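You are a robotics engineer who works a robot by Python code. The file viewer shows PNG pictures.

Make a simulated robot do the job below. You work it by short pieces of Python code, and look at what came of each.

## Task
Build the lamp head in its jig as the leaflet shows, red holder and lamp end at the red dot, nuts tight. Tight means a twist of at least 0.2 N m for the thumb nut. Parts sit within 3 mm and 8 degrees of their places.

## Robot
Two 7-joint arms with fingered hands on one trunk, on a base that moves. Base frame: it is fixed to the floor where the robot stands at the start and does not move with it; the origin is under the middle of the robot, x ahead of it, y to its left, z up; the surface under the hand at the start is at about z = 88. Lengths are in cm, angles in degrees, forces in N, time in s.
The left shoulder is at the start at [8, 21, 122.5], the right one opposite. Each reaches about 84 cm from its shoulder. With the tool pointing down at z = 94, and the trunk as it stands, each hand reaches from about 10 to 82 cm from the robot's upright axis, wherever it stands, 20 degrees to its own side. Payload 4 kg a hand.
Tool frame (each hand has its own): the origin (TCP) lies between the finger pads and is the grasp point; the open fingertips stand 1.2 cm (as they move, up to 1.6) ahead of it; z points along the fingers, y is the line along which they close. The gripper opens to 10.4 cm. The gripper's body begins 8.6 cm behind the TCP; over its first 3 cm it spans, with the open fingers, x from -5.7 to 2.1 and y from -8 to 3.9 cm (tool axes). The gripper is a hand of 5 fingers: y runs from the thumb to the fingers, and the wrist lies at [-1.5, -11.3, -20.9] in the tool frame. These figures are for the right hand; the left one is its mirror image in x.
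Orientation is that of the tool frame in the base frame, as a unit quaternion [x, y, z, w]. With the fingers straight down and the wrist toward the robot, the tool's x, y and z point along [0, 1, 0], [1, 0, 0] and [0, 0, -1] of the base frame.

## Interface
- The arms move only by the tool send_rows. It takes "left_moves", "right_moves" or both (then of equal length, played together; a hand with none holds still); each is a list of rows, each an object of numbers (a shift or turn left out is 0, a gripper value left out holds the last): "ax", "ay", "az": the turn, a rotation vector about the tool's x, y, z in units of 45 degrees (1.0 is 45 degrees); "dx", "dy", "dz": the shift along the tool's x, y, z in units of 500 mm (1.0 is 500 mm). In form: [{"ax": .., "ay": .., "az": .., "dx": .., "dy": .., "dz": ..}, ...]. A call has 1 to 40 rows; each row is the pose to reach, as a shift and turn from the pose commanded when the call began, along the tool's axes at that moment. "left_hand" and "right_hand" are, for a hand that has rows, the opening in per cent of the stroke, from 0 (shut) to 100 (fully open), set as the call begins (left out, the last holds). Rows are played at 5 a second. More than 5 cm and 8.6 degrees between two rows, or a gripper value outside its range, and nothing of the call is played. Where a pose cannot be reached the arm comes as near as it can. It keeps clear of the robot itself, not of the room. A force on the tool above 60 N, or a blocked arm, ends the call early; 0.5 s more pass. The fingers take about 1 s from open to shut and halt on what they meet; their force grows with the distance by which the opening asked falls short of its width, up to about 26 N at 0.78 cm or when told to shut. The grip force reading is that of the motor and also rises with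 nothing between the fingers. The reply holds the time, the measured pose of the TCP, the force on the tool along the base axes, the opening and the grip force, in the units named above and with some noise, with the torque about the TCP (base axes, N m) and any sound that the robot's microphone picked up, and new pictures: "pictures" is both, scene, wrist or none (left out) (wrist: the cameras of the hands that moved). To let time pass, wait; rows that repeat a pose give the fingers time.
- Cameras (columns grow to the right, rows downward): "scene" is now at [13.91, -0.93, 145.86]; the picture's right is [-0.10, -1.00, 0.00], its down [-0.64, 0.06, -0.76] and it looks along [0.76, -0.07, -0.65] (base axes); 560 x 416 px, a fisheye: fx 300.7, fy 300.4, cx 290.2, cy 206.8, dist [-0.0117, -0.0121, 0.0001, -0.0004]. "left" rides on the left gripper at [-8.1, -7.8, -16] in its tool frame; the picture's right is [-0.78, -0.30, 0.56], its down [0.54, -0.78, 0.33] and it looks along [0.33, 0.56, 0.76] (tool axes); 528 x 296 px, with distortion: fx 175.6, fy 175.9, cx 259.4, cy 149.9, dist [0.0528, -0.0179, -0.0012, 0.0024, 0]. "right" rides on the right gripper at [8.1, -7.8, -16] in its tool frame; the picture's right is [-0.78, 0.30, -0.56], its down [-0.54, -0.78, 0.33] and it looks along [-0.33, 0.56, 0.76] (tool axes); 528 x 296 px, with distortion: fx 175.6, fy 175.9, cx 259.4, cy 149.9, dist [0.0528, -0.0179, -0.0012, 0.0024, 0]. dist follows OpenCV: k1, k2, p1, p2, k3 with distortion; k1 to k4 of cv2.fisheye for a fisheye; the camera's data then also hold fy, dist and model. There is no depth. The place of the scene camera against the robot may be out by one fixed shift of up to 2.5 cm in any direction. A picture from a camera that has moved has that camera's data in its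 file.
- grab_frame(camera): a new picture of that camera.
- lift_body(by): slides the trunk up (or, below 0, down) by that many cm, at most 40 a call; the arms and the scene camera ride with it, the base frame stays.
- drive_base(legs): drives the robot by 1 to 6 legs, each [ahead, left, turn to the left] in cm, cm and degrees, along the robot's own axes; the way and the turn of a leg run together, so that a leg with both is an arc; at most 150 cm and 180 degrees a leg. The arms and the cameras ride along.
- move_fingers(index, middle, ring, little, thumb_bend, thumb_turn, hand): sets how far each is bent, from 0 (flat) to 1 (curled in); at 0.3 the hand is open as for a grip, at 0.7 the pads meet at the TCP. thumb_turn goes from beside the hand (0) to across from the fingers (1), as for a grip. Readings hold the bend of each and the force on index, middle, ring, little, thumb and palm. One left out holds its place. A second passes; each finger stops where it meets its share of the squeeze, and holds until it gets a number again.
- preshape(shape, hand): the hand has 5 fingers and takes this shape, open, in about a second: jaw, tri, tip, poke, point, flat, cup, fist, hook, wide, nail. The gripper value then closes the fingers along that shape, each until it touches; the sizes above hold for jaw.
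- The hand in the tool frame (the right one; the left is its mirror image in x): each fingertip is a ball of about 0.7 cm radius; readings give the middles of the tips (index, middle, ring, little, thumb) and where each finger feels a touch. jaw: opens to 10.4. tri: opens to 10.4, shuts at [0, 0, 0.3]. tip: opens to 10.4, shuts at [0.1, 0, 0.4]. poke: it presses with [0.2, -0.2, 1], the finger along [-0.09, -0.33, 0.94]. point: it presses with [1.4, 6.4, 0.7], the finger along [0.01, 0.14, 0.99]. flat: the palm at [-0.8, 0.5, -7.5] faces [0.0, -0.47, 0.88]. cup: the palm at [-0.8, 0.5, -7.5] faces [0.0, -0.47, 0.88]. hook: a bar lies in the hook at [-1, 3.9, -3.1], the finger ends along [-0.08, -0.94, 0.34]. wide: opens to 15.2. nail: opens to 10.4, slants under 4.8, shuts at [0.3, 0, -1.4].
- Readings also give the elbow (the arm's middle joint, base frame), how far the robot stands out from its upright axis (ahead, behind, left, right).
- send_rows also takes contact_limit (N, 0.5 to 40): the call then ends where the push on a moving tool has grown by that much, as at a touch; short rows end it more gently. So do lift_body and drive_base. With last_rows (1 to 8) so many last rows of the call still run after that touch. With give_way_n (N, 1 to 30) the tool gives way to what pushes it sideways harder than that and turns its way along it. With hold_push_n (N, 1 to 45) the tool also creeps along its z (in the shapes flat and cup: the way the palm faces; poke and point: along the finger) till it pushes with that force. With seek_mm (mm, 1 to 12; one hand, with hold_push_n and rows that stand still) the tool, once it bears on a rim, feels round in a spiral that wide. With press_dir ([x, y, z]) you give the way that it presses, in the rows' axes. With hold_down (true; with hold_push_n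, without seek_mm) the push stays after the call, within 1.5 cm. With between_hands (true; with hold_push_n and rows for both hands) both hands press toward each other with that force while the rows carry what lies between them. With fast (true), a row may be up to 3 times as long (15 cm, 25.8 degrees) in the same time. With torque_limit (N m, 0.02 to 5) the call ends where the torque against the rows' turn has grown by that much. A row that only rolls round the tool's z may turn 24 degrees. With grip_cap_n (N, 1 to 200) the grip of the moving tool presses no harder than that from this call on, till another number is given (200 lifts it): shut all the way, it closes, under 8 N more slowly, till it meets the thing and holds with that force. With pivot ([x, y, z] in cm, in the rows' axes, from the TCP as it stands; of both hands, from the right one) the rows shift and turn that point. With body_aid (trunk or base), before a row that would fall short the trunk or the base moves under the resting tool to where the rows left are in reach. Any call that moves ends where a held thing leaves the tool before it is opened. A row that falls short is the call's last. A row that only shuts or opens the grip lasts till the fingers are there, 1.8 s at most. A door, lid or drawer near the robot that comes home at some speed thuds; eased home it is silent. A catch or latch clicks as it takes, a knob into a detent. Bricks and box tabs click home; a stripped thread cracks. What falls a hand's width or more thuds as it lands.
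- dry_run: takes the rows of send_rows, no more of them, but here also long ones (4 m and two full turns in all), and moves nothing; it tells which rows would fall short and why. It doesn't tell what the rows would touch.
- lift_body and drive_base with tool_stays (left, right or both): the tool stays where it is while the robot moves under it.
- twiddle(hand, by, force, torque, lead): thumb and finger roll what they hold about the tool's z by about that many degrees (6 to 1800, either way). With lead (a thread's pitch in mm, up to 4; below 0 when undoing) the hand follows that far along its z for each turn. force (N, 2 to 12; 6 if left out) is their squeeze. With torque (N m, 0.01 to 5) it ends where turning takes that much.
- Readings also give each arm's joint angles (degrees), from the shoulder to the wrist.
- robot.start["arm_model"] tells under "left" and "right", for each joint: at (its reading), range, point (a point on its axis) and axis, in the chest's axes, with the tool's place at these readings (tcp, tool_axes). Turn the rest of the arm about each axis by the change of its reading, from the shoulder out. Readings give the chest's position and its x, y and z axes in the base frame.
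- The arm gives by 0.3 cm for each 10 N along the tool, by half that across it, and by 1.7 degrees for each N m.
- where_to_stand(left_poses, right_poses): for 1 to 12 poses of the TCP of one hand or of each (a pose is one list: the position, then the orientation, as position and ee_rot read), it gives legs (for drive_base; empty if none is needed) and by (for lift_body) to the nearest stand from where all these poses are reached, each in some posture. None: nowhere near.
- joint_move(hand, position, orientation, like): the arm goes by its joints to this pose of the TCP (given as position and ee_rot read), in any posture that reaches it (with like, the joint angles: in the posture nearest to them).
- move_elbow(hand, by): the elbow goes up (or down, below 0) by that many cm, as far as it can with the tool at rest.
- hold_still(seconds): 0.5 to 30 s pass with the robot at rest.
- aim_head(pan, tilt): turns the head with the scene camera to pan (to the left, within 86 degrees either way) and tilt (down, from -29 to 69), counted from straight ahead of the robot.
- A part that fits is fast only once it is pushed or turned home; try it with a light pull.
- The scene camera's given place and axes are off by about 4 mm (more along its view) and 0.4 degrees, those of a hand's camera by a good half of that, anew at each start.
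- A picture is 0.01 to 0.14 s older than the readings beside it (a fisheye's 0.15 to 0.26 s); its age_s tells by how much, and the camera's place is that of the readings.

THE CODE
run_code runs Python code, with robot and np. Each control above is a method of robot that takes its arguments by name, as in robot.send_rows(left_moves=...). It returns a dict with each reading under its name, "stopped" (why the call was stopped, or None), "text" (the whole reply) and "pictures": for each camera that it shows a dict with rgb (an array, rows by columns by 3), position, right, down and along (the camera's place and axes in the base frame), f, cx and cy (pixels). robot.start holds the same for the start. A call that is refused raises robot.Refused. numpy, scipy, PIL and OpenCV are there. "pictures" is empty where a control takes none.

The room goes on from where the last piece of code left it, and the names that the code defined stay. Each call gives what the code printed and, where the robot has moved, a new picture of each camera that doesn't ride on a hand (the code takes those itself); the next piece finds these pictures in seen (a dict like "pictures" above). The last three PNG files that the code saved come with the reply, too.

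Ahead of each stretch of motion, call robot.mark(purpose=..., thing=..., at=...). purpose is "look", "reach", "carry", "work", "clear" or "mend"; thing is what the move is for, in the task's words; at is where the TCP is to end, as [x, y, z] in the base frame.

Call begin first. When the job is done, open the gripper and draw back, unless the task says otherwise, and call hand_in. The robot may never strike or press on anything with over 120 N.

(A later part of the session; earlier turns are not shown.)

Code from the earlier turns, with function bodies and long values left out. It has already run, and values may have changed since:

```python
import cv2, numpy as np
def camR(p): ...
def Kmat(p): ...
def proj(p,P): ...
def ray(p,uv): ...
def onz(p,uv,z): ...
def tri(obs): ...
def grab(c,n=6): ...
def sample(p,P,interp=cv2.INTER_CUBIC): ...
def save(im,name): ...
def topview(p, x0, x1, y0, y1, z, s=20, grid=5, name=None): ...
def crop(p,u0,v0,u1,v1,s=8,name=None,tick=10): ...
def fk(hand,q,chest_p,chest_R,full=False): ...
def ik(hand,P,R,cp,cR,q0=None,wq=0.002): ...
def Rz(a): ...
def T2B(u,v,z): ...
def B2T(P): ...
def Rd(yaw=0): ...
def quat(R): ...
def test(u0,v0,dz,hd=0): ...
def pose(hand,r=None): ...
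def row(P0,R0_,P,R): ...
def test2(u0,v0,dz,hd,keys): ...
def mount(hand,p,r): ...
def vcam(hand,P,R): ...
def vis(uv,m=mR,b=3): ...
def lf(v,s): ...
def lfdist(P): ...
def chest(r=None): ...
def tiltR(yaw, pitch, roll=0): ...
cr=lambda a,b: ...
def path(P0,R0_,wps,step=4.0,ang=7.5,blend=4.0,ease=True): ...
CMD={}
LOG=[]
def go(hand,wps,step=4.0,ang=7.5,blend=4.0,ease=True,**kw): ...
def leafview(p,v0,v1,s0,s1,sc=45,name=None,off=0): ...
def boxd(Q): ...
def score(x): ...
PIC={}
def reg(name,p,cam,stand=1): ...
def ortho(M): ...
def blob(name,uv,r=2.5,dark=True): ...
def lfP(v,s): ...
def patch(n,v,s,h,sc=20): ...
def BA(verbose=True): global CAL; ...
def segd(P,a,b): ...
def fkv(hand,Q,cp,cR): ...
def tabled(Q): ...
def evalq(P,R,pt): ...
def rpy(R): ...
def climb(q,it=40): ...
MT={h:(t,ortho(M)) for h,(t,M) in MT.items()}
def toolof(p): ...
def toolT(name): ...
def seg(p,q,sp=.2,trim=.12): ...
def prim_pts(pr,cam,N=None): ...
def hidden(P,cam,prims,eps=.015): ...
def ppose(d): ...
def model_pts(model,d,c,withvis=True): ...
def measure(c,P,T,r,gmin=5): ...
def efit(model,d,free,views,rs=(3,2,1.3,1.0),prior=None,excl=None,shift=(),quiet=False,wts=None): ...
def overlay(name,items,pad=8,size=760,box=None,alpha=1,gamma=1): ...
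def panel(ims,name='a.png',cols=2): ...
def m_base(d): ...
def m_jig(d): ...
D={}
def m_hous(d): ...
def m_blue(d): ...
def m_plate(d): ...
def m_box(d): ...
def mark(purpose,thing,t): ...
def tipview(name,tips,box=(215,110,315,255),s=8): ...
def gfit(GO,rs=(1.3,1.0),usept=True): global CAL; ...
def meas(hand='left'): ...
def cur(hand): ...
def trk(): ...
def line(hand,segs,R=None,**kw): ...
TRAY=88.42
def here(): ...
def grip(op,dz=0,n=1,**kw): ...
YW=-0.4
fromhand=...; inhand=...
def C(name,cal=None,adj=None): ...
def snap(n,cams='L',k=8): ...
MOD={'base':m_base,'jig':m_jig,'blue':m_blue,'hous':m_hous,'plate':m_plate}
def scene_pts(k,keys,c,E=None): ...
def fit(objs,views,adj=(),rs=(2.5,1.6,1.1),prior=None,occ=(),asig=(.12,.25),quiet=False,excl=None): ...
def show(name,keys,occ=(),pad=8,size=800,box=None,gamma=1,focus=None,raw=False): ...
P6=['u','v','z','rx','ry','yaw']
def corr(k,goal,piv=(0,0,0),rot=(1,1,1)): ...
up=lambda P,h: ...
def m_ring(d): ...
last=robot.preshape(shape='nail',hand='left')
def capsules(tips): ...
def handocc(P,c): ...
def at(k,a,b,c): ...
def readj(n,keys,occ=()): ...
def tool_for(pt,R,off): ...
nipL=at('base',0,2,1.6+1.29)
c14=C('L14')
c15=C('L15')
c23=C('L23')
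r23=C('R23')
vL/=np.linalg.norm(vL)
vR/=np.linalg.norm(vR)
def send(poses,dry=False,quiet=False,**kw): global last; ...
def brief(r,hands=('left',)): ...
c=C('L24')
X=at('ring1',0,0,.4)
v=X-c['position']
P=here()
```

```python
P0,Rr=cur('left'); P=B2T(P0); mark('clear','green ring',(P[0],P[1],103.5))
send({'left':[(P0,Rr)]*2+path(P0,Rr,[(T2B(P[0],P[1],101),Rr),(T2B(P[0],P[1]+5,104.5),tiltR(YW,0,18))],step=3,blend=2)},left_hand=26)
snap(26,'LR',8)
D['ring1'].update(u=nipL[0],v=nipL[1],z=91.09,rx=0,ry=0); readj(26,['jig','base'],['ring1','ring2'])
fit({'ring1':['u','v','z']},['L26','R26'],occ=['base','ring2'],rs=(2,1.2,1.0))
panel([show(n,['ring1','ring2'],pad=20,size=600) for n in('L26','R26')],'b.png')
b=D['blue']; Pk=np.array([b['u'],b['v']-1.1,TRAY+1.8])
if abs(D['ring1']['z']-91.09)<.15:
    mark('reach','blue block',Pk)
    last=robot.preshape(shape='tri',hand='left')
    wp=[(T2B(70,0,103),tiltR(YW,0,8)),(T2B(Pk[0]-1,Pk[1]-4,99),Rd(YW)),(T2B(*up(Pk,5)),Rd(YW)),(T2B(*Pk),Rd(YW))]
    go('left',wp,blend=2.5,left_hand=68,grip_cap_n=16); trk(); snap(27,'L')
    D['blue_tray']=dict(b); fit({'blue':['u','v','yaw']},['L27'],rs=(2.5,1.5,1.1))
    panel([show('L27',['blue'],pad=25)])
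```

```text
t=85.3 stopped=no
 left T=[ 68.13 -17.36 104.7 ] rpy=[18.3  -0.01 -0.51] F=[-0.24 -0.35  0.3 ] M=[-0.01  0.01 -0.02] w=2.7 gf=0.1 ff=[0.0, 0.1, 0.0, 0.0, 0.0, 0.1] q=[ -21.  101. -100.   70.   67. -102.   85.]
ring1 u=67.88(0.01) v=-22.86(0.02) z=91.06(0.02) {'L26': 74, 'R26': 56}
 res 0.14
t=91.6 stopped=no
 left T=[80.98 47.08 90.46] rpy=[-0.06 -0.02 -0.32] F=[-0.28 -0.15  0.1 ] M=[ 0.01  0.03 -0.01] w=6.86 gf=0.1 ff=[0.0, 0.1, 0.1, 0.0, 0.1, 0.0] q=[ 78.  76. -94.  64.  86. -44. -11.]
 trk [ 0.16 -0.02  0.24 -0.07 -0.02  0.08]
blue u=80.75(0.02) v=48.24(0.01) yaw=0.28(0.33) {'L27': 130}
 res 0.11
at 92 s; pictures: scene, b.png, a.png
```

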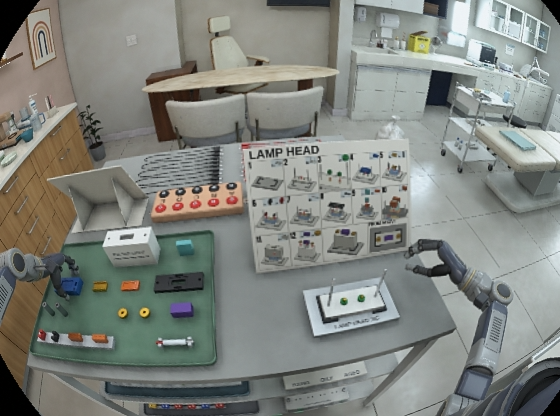

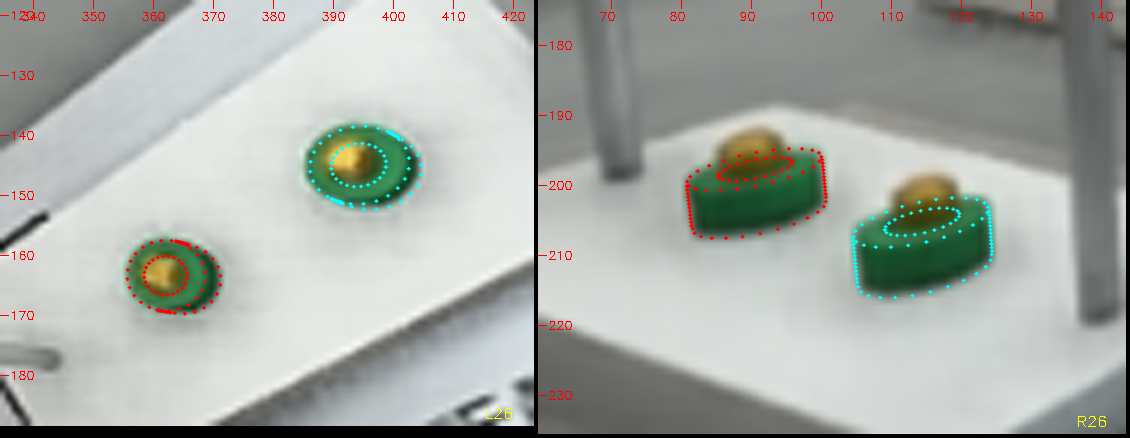

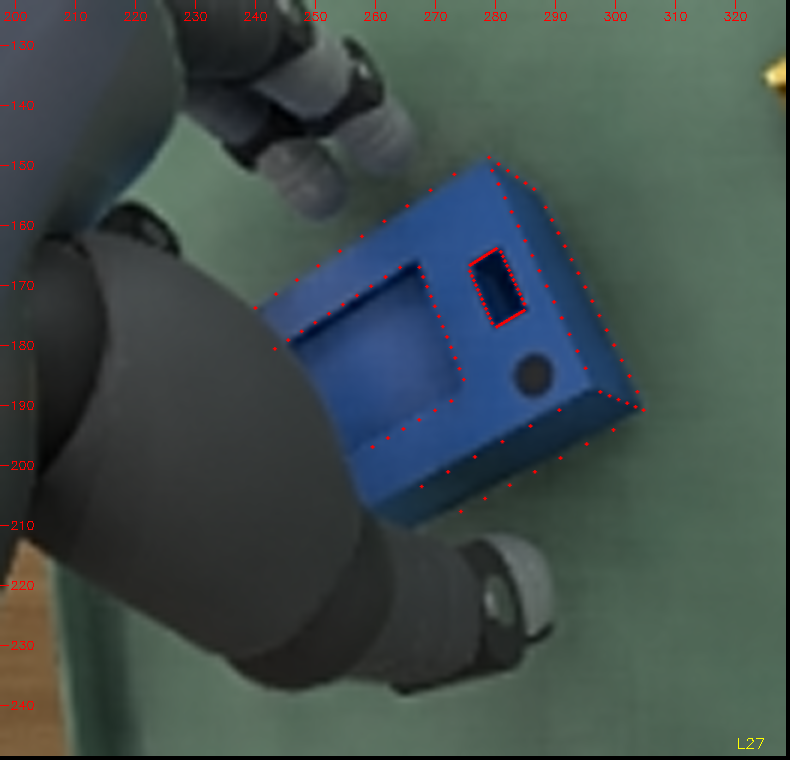

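```python
P=here(); Pn=P+[-.2,0,-.2]
send({'left':[(T2B(*Pn),cur('left')[1])]*7},left_hand=0,grip_cap_n=16); snap(28,'L')
fit({'blue':['u','v','yaw']},['L28'],rs=(2.5,1.5,1.1)); IH=inhand(D['blue'],'L28'); print(IH[0])
def to_jig(k,IH,goal,hov,R=None,over=102.3,first=4,via=None,dry=False,lift=None):
    """carry held part k so that its origin hovers hov above goal"""
    R=Rd(YW) if R is None else R; Ph=tool_for(up(goal,hov),R,IH[0]); P=here(); zo=max(over+IH[0][2],103,Ph[2]+1)
    wp=[(T2B(*up(P,first)),cur('left')[1])]+(via or [])+[(T2B(Ph[0]+1,-6,zo),R),(T2B(Ph[0],Ph[1],zo),R),(T2B(*up(Ph,1.0)),R)]
    pp=path(*cur('left'),wp,blend=2.5)[:-1]+[(T2B(*up(Ph,h)),R) for h in(.6,.2,0)]
    t=send({'left':pp},dry=True)
    if 'short' in t or dry: print(t); return False
    send({'left':pp}); trk(); return True
goal=at('base',0,0,1.6); mark('carry','blue block',tool_for(goal,Rd(YW),IH[0]))
if to_jig('blue',IH,goal,2.2,via=[(T2B(76,40,98),Rd(YW))]):
    snap(29,'LR',10); ADJ={'L':PIC['L14']['adj'],'R':PIC['R26']['adj']}
    D['blue']=fromhand(D['blue'],IH,'L29'); readj(29,['jig','base'],['blue','ring1','ring2'])
    fit({'blue':P6},['L29','R29'],occ=['base'],rs=(3,2,1.2,1.0)); print(goal)
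    panel([show(n,['blue','base'],pad=20,focus=['blue']) for n in('L29','R29')])
```

```text
t=93.5 stopped=no
 left T=[80.76 47.16 90.37] rpy=[-0.06 -0.07 -0.33] F=[ 0.72  0.53 -0.5 ] M=[ 0.01 -0.01  0.02] w=4.03 gf=16.3 ff=[7.0, 7.9, 0.0, 0.0, 14.3, 0.0] q=[ 78.  76. -94.  65.  86. -44. -11.]
 left_mean force: [0.28, -0.18, 0.2] | left_touch: [[-0.75, 2.27, 0.45], [0.94, 2.32, 0.46], -, -, [-0.1, -2.32, 0.3]]
blue u=80.61(0.02) v=48.31(0.01) yaw=-0.91(0.31) {'L28': 125}
 res 0.1
[ 1.15 -0.16  1.84]
t=99.9 stopped=no
 left T=[ 68.1  -26.14  95.31] rpy=[-0.04 -0.03 -0.35] F=[ 1.35 -0.17 -1.5 ] M=[0.   0.   0.02] w=3.89 gf=15.9 ff=[7.5, 8.0, 0.1, 0.0, 15.4, 0.1] q=[-25.  87. -98.  63.  53. -85.  97.]
 left_touch: [[-0.81, 2.27, 0.34], [0.9, 2.31, 0.47], -, -, [0.03, -2.27, 0.25]]
 trk [ 0.23  0.02  0.18 -0.04 -0.03  0.05]
blue u=67.98(0.02) v=-24.88(0.01) z=93.36(0.01) rx=-2.32(0.22) ry=-0.11(0.38) yaw=-1.23(0.19) {'L29': 120, 'R29': 137}
 res 0.15
[ 67.72 -25.01  91.09]
at 100 s; pictures: scene, a.png
```

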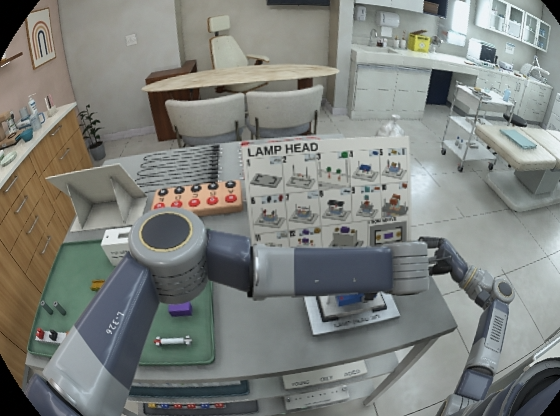

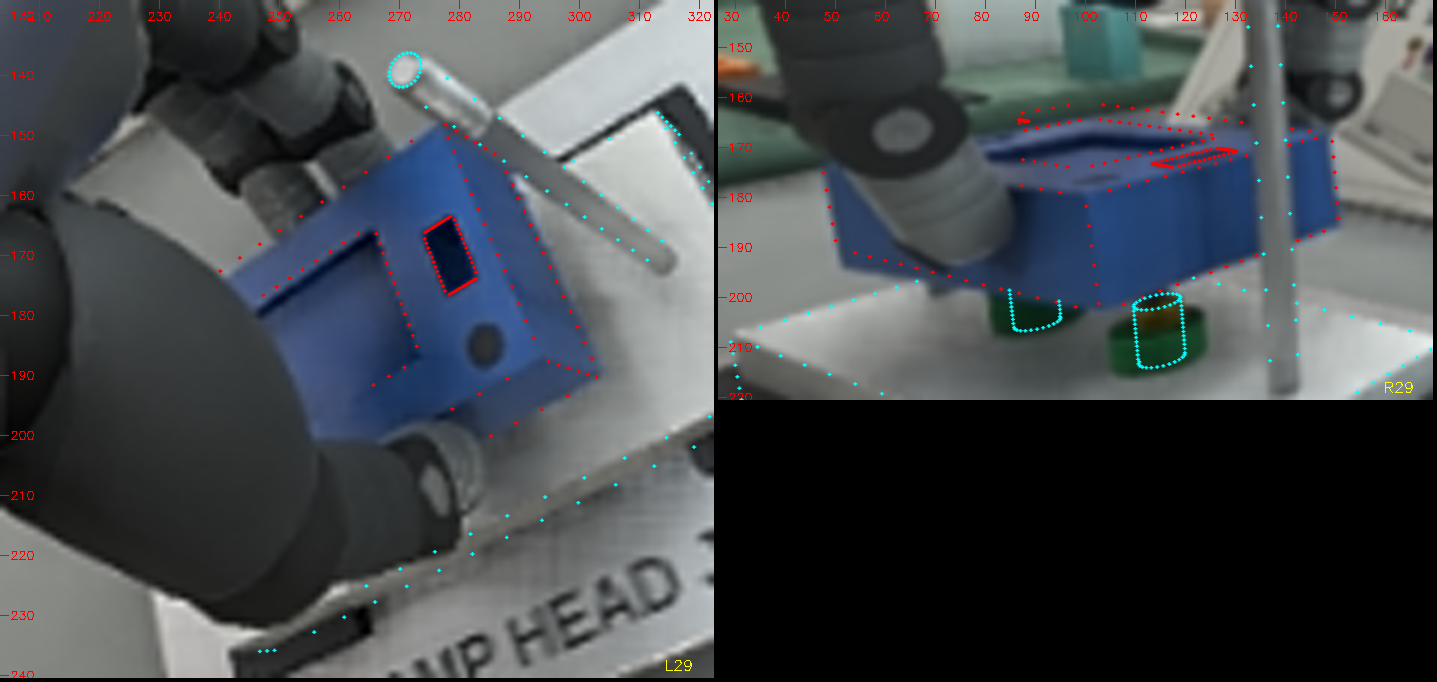

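```python
D['blue'].update(rx=-6,z=D['blue']['z']-.15,v=D['blue']['v']-.05)
fit({'blue':P6},['L29','R29'],occ=['base'],rs=(3,2,1.2,1.0))
fit({'blue':P6+['h','A','B','a','b','sb','sa','sw']},['L29','R29'],occ=['base'],rs=(1.2,1.0),prior={k:.05 for k in['h','A','B','a','b','sb','sa','sw']})
panel([show(n,['blue','base'],pad=10,focus=['blue'],size=880) for n in('L29','R29')])
```

```text
blue u=67.96(0.01) v=-25.00(0.01) z=93.17(0.01) rx=-5.49(0.15) ry=0.25(0.29) yaw=-1.06(0.16) {'L29': 120, 'R29': 137}
 res 0.13
blue u=67.95(0.01) v=-24.99(0.02) z=93.16(0.02) rx=-5.42(0.16) ry=0.35(0.30) yaw=-1.03(0.17) h=2.18(0.01) A=4.60(0.02) B=8.33(0.04) a=2.60(0.04) b=4.34(0.05) sb=3.38(0.02) sa=1.25(0.02) sw=0.66(0.02) {'L29': 121, 'R29': 140}
 res 0.08
at 100 s; pictures: a.png
```

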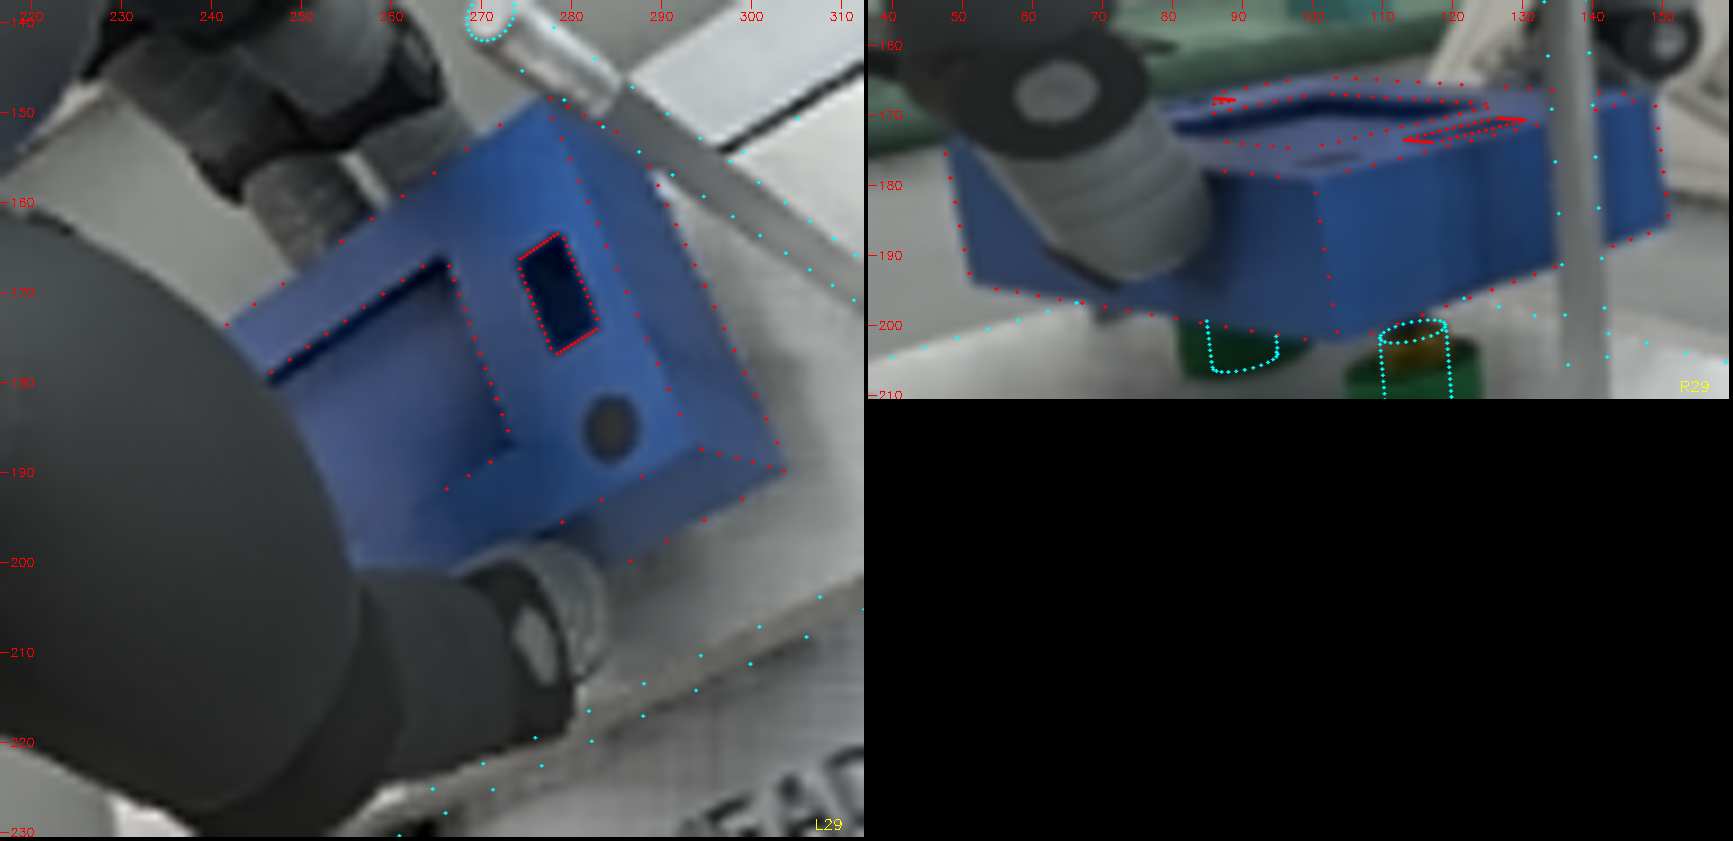

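```python
def align(k,goal,hov,n,refs,occ=(),rot=(1,1,1),piv=(0,0,0),free=P6,prior=None,rs=(2,1.3,1.0),size=880,gamma=1,pad=10):
    """move held part k to hov above goal, take pictures n, refit"""
    g=dict(goal); g['z']+=hov; Pg,Rg=corr(k,g,piv=piv,rot=rot); ih=inhand(D[k],LASTL[0])
    line('left',[(Pg,.25),(Pg,1)],R=Rg); look(k,n,refs,occ,ih,free,prior,rs,size,gamma,pad)
    print(' off',np.array([D[k][p]-goal.get(p,0) for p in P6]))
LASTL=['L29']
def look(k,n,refs,occ=(),ih=None,free=P6,prior=None,rs=(2,1.3,1.0),size=880,gamma=1,pad=10):
    global ADJ
    if ih is None: ih=inhand(D[k],LASTL[0])
    snap(n,'LR',10); D[k]=fromhand(D[k],ih,f'L{n}'); readj(n,refs,[k]+list(occ)); ADJ={c:PIC[f'{c}{n}']['adj'] for c in 'LR'}; LASTL[0]=f'L{n}'
    fit({k:free},[f'L{n}',f'R{n}'],occ=list(refs)+list(occ),rs=rs,prior=prior)
    panel([show(f'{c}{n}',[k]+list(refs)[::-1],occ=occ,pad=pad,focus=[k],size=size,gamma=gamma) for c in 'LR'])
ADJ={c:PIC[f'{c}29']['adj'] for c in 'LR'}
G=dict(u=67.75,v=-24.99,z=91.09,yaw=-.3)
align('blue',G,1.5,30,['jig','base'],['ring1','ring2'])
```

```text
shift [-0.2  -0.   -0.57] turn [ 5.42 -0.41  0.72]
t=101.1 stopped=no
 left T=[ 67.65 -26.5   94.62] rpy=[ 5.43 -0.37  0.17] F=[ 0.48  0.18 -2.  ] M=[-0.05 -0.02 -0.01] w=3.89 gf=16.0 ff=[7.3, 8.1, 0.0, 0.0, 15.3, 0.0] q=[-30.  86. -98.  56.  54. -88.  94.]
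 left_touch: [[-0.79, 2.29, 0.37], [0.84, 2.28, 0.33], -, -, [-0.05, -2.21, 0.29]]
 trk [-0.02 -0.15  0.18  0.01  0.03 -0.13]
blue u=67.65(0.01) v=-25.08(0.01) z=92.58(0.01) rx=-0.29(0.18) ry=-0.04(0.32) yaw=-0.45(0.15) {'L30': 109, 'R30': 132}
 res 0.09
 off [-0.1  -0.09  1.49 -0.29 -0.04 -0.15]
at 101 s; pictures: scene, a.png
```

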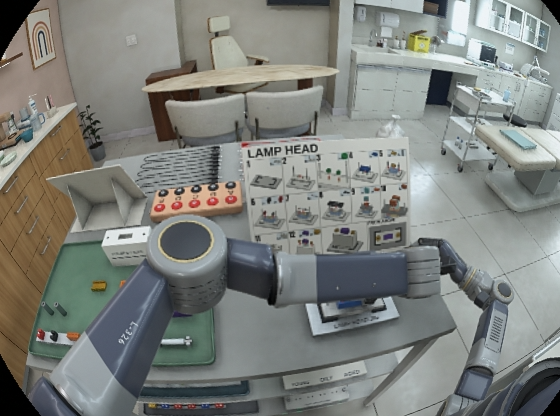

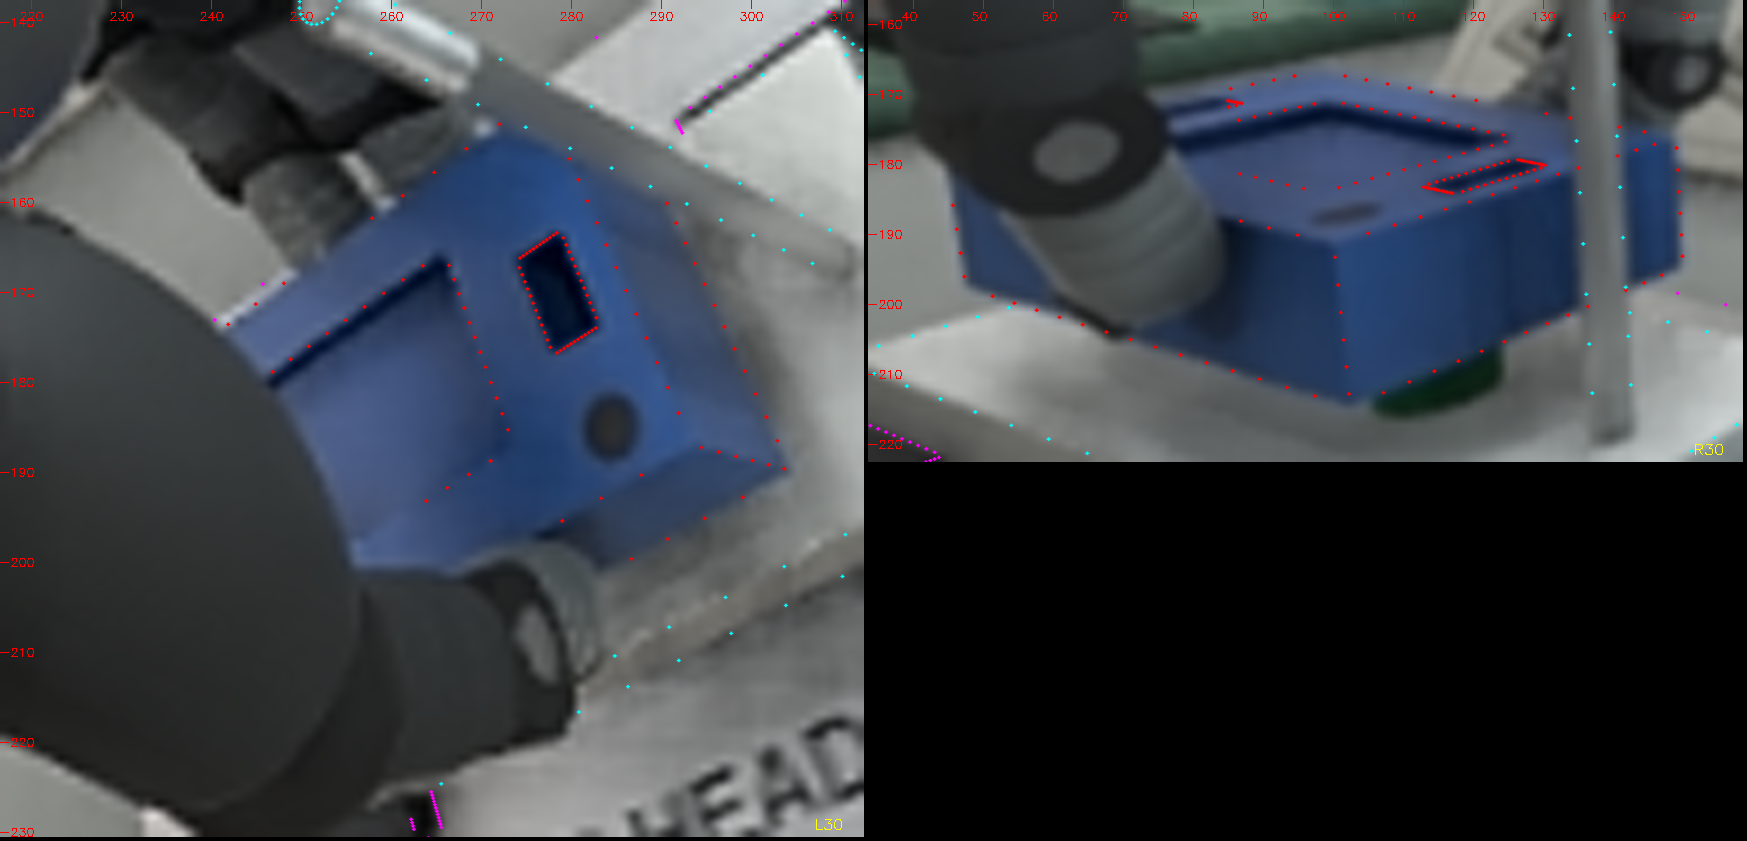

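```python
P=here(); Pg=P+[.11,.11,0]
line('left',[(up(Pg,-.1),.2),(up(Pg,-2.0),.12)],contact_limit=5)
look('blue',31,['jig','base'],['ring1','ring2']); print(' off',np.array([D['blue'][p]-G.get(p,0) for p in P6]))
```

```text
t=104.9 stopped=stopped in row 16 (left hand): the force on the tool changed by as muc
 left T=[ 67.99 -26.23  93.14] rpy=[ 5.54 -0.44  0.06] F=[-0.4   0.54 -0.1 ] M=[-0.02  0.03 -0.03] w=3.92 gf=16.7 ff=[7.2, 8.0, 0.0, 0.0, 15.7, 0.1] q=[ -30.   85. -101.   56.   55.  -85.   95.]
 left_touch: [[-0.77, 2.3, 0.37], [0.92, 2.26, 0.41], -, -, [0.04, -2.33, 0.27]]
 trk [ 0.21  0.01  0.    0.12 -0.03 -0.24]
blue u=67.79(0.01) v=-24.93(0.01) z=91.11(0.01) rx=-0.13(0.17) ry=-0.15(0.33) yaw=-0.35(0.16) {'L31': 110, 'R31': 127}
 res 0.08
 off [ 0.04  0.06  0.02 -0.13 -0.15 -0.05]
at 105 s; pictures: scene, a.png
```

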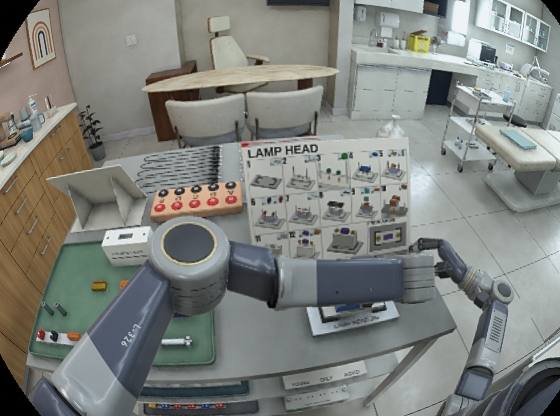

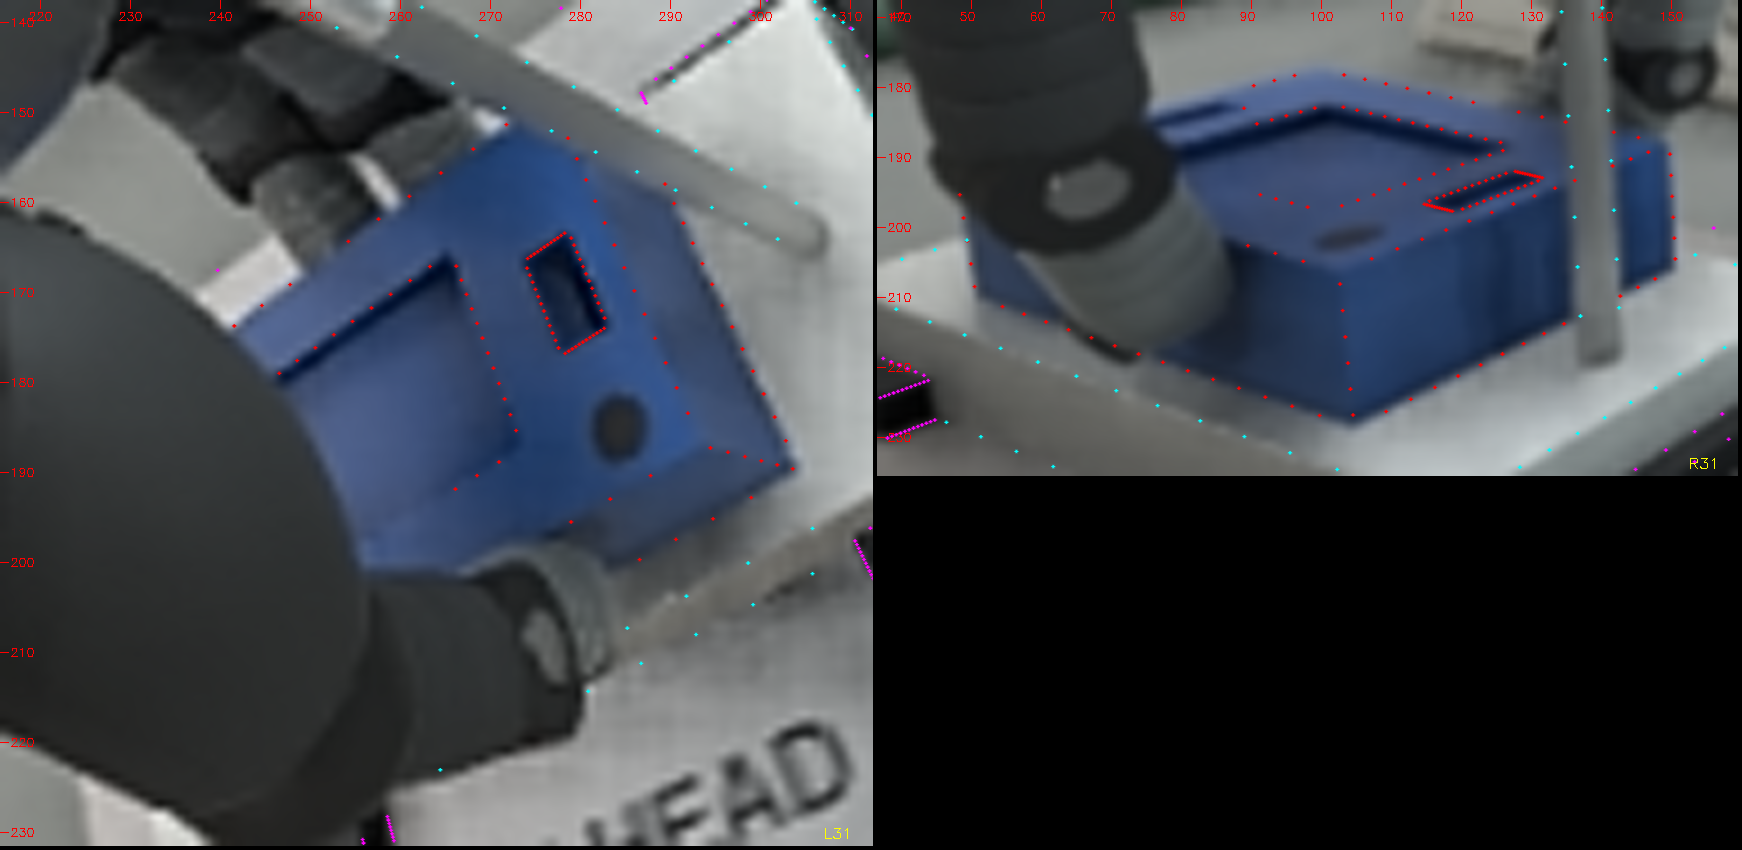

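```python
def around(name,X,half=22,s=10,gamma=1):
    c=C(name); u,v=proj(c,np.array(X,float)); H,W=c['rgb'].shape[:2]
    u0,v0=int(max(0,min(u-half,W-2*half))),int(max(0,min(v-half,H-2*half))); c['rgb']=255*(np.clip(c['rgb'],0,255)/255)**gamma
    im=crop(c,u0,v0,u0+2*half,v0+2*half,s); cv2.putText(im,name,(im.shape[1]-50,im.shape[0]-8),0,.5,(255,255,0),1); return im
X=(80.7,37,89)
panel([around('L3',X,36,7),around('L5',X,42,6),around('L27',X,50,5),around('S3',X,14,18),around('L0',X,14,18),around('R9',X,14,18)],'a.png',3)
panel([around('S3',(72.3,48,90.5),25,10),around('S0',(72.3,48,90.5),20,12),around('S3',(64.5,48,90.5),20,12),around('L0',(64.5,48,90.5),20,12),around('S0',(64.5,48,90.5),20,12),around('S3',(64.5,36,90.5),25,10)],'b.png',3)
```

```text
at 105 s; pictures: a.png, b.png
```

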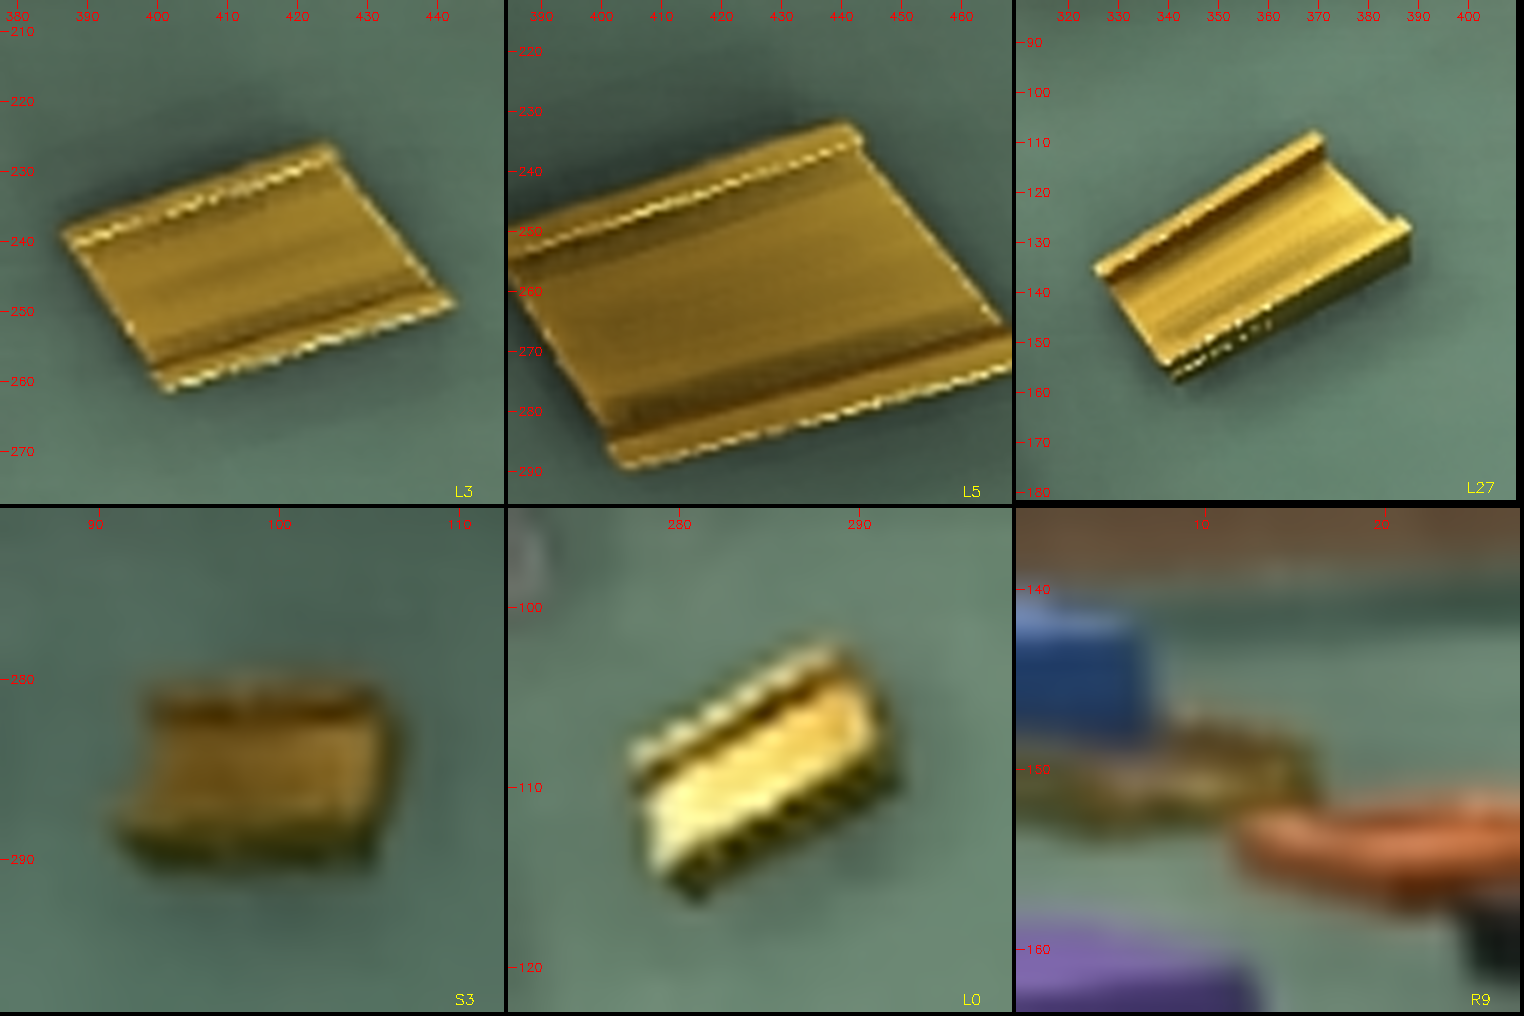

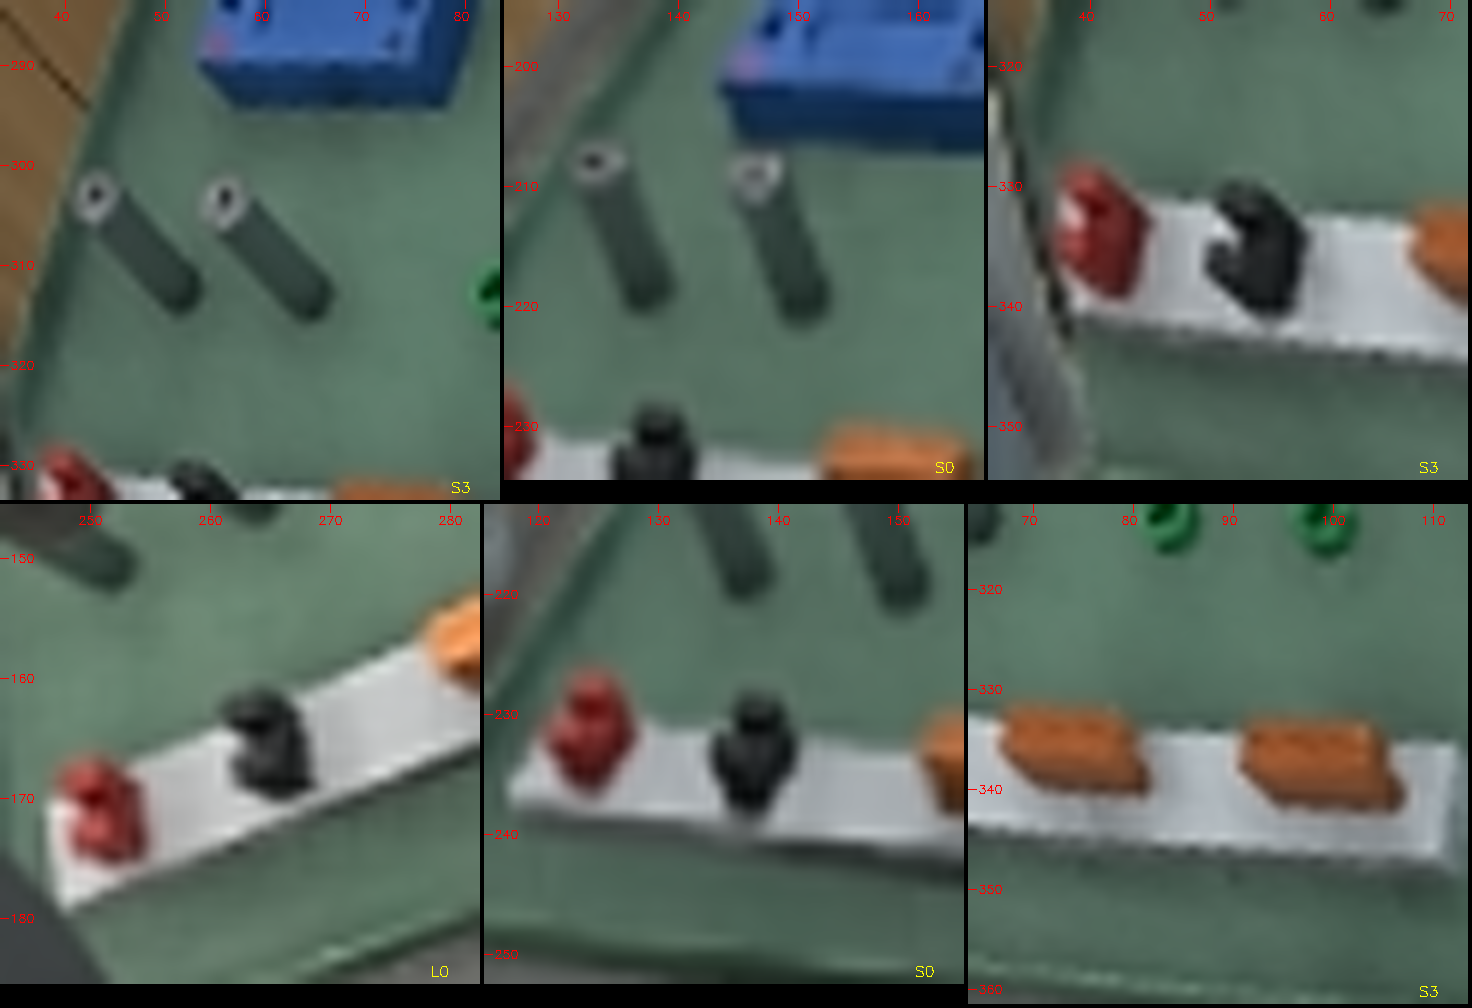

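```python
def m_refl(d):
    A,B,h,w,f=d['A'],d['B'],d['h'],d['w'],d['f']; o=[('occ',0,0,0,f,A,B)]
    for s in(1,-1):
        o+=[('occ',s*(A-w)/2,0,0,h,w,B),('rect',s*(A-w)/2,0,h,w,B),('seg',(s*A/2,-B/2,0),(s*A/2,B/2,0)),('seg',(-A/2,s*B/2,0),(A/2,s*B/2,0)),('seg',(-A/2+w,s*B/2,f),(A/2-w,s*B/2,f))]
        for t in(1,-1): o+=[('seg',(s*A/2,t*B/2,0),(s*A/2,t*B/2,h))]
    return o
MOD['refl']=m_refl
for a,b in(((325.5,135.5),(385.5,238.5)),((369.5,108),(425,226.5)),((388.7,127),(442.5,249)),((339,155.5),(400.5,261.5))): print(tri([(C('L27'),a),(C('L3'),b)]))
D['refl']=dict(u=80.7,v=36.6,z=88.5,yaw=-.4,A=2.45,B=4.1,h=.95,w=.3,f=.3)
c=C('L27'); X=np.mean([onz(c,uv,89.45) for uv in((325.5,135.5),(369.5,108),(388.7,127),(339,155.5))],0); D['refl'].update(u=X[0],v=X[1])
fit({'refl':['u','v','yaw','A','B','h','w','f']},['L27','L3','L5','S3','L0'],rs=(2,1.5,1.1))
for k,top,bot in(('sp1',(43,302.5),(51.5,312.5)),('sp2',(56,303),(64.5,313))):
    MOD[k]=m_ring; X=onz(C('S3'),bot,88.5); D[k]=dict(u=X[0],v=X[1],z=88.5,yaw=0,h=4.4,R=.72,r=.3)
    fit({k:['u','v','h','R','r']},['S3','S0','S10'],rs=(2.5,1.5,1.1))
panel([show('L27',['refl'],size=600),show('L5',['refl'],size=600),show('S3',['sp1','sp2'],size=600),show('S0',['sp1','sp2'],size=600)])
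```

```text
(array([81.96, 39.49, 89.66]), [array([ 0.45, -0.23]), array([-0.4,  0.1])])
(array([81.87, 35.24, 89.86]), [array([ 1.27, -0.54]), array([-1.11,  0.07])])
(array([79.52, 35.27, 89.85]), [array([ 1.1 , -0.36]), array([-0.91, -0.01])])
(array([79.48, 39.52, 89.79]), [array([ 0.55, -0.24]), array([-0.47,  0.09])])
refl u=80.79(0.00) v=37.39(0.00) yaw=-0.16(0.15) A=2.36(0.01) B=4.27(0.01) h=1.12(0.02) w=0.22(0.01) f=0.43(0.06) {'L27': 145, 'L3': 126, 'L5': 143, 'S3': 127, 'L0': 115}
 res 0.29
sp1 u=72.37(0.04) v=52.24(0.05) h=4.54(0.05) R=0.76(0.02) r=0.24(0.04) {'S3': 79, 'S0': 77, 'S10': 29}
 res 0.17
sp2 u=72.34(0.03) v=47.31(0.04) h=4.51(0.05) R=0.77(0.02) r=0.22(0.04) {'S3': 83, 'S0': 75, 'S10': 27}
 res 0.13
at 105 s; pictures: a.png
```

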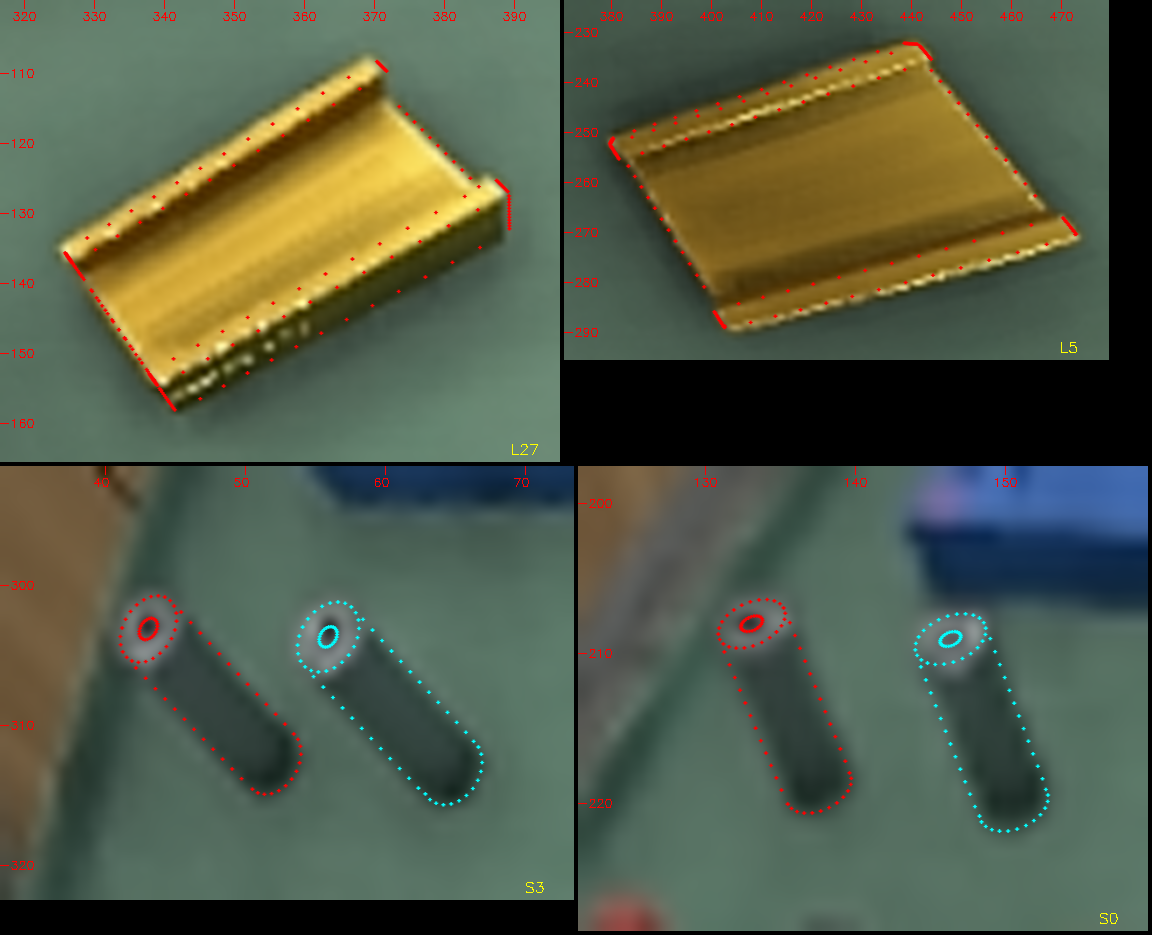

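```python
def release(op,thing,zo=103.3,to=None,wait=2,R=None):
    P0,Rr=cur('left'); P=B2T(P0); zo=max(zo,P[2]+3)
    wp=[(T2B(P[0],P[1],zo-1.5),Rr),(T2B(P[0],P[1]+1,zo),Rd(YW) if R is None else R)] if to is None else [(T2B(P[0],P[1],zo),Rr)]+to
    mark('clear',thing,B2T(wp[0][0]))
    pp=[(P0,Rr)]*wait+path(P0,Rr,wp,step=3.6,blend=2)
    t=send({'left':pp},dry=True)
    if 'short' in t: print(t); return False
    send({'left':pp},left_hand=op); trk(); return True
release(60,'blue block')
snap(32,'LR',8); LASTL[0]='L32'; readj(32,['jig','base'],['blue']); ADJ32={c:PIC[c+'32']['adj'] for c in 'LR'}
fit({'blue':P6,'base':['u','v','yaw'],'jig':[]},['L32','R32'],adj=['L32','R32'],rs=(1.5,1.0))
panel([show(n,['blue','base'],pad=10,size=700) for n in('L32','R32')],'b.png')
g=D['refl']; g.update(u=80.73,v=37.38,A=2.4,B=4.2,h=1.2,z=88.45); Pk=np.array([g['u'],g['v']-.4,89.75]); mark('reach','reflector',Pk)
go('left',[(T2B(70,-5,103.3),Rd(YW)),(T2B(Pk[0]-1,Pk[1]-5,97),Rd(YW)),(T2B(*up(Pk,4.5)),Rd(YW)),(T2B(*up(Pk,.6)),Rd(YW))],blend=2.5,left_hand=44); trk()
snap(33,'L'); fit({'refl':['u','v','yaw']},['L33'],rs=(2.5,1.5,1.1)); print(last['left_fingertips'])
panel([show('L33',['refl'],pad=25)])
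```

```text
t=107.8 stopped=no
 left T=[ 67.87 -25.2  103.22] rpy=[ 0.24 -0.09 -0.31] F=[ 0.64  1.02 -1.  ] M=[0.   0.03 0.02] w=6.14 gf=0.1 ff=[0.0, 0.0, 0.0, 0.1, 0.0, 0.0] q=[-23.  95. -94.  67.  59. -91.  94.]
 trk [ 0.09  0.04 -0.08  0.24 -0.09  0.09]
blue u=67.79(0.01) v=-24.93(0.02) z=91.12(0.01) rx=0.08(0.12) ry=0.16(0.25) yaw=-0.38(0.15) {'L32': 203, 'R32': 220}
base u=67.75(0.01) v=-25.04(0.02) yaw=-0.40(0.11) {'L32': 104, 'R32': 106}
 adj {'L32': array([ 0.07,  0.02, -0.17,  0.08, -0.32,  0.  ]), 'R32': array([-0.12,  0.09,  0.07, -0.2 , -0.04, -0.04])}
 res 0.14
t=112.8 stopped=no
 left T=[80.82 37.04 90.43] rpy=[ 0.24 -0.07 -0.3 ] F=[-0.74  0.18  0.3 ] M=[0.01 0.01 0.01] w=4.58 gf=0.0 ff=[0.0, 0.0, 0.0, 0.1, 0.0, 0.0] q=[  75.   83. -105.   82.   72.  -39.   20.]
 trk [ 0.09  0.06  0.08  0.24 -0.07  0.1 ]
refl u=80.85(0.01) v=37.37(0.01) yaw=-0.65(0.45) {'L33': 105}
 res 0.18
[[-0.84, 3.03, 0.48], [0.73, 2.97, 0.31], [2.52, -0.75, -5.56], [3.56, -0.93, -6.19], [0.04, -3.07, 0.31]]
at 113 s; pictures: scene, b.png, a.png
```

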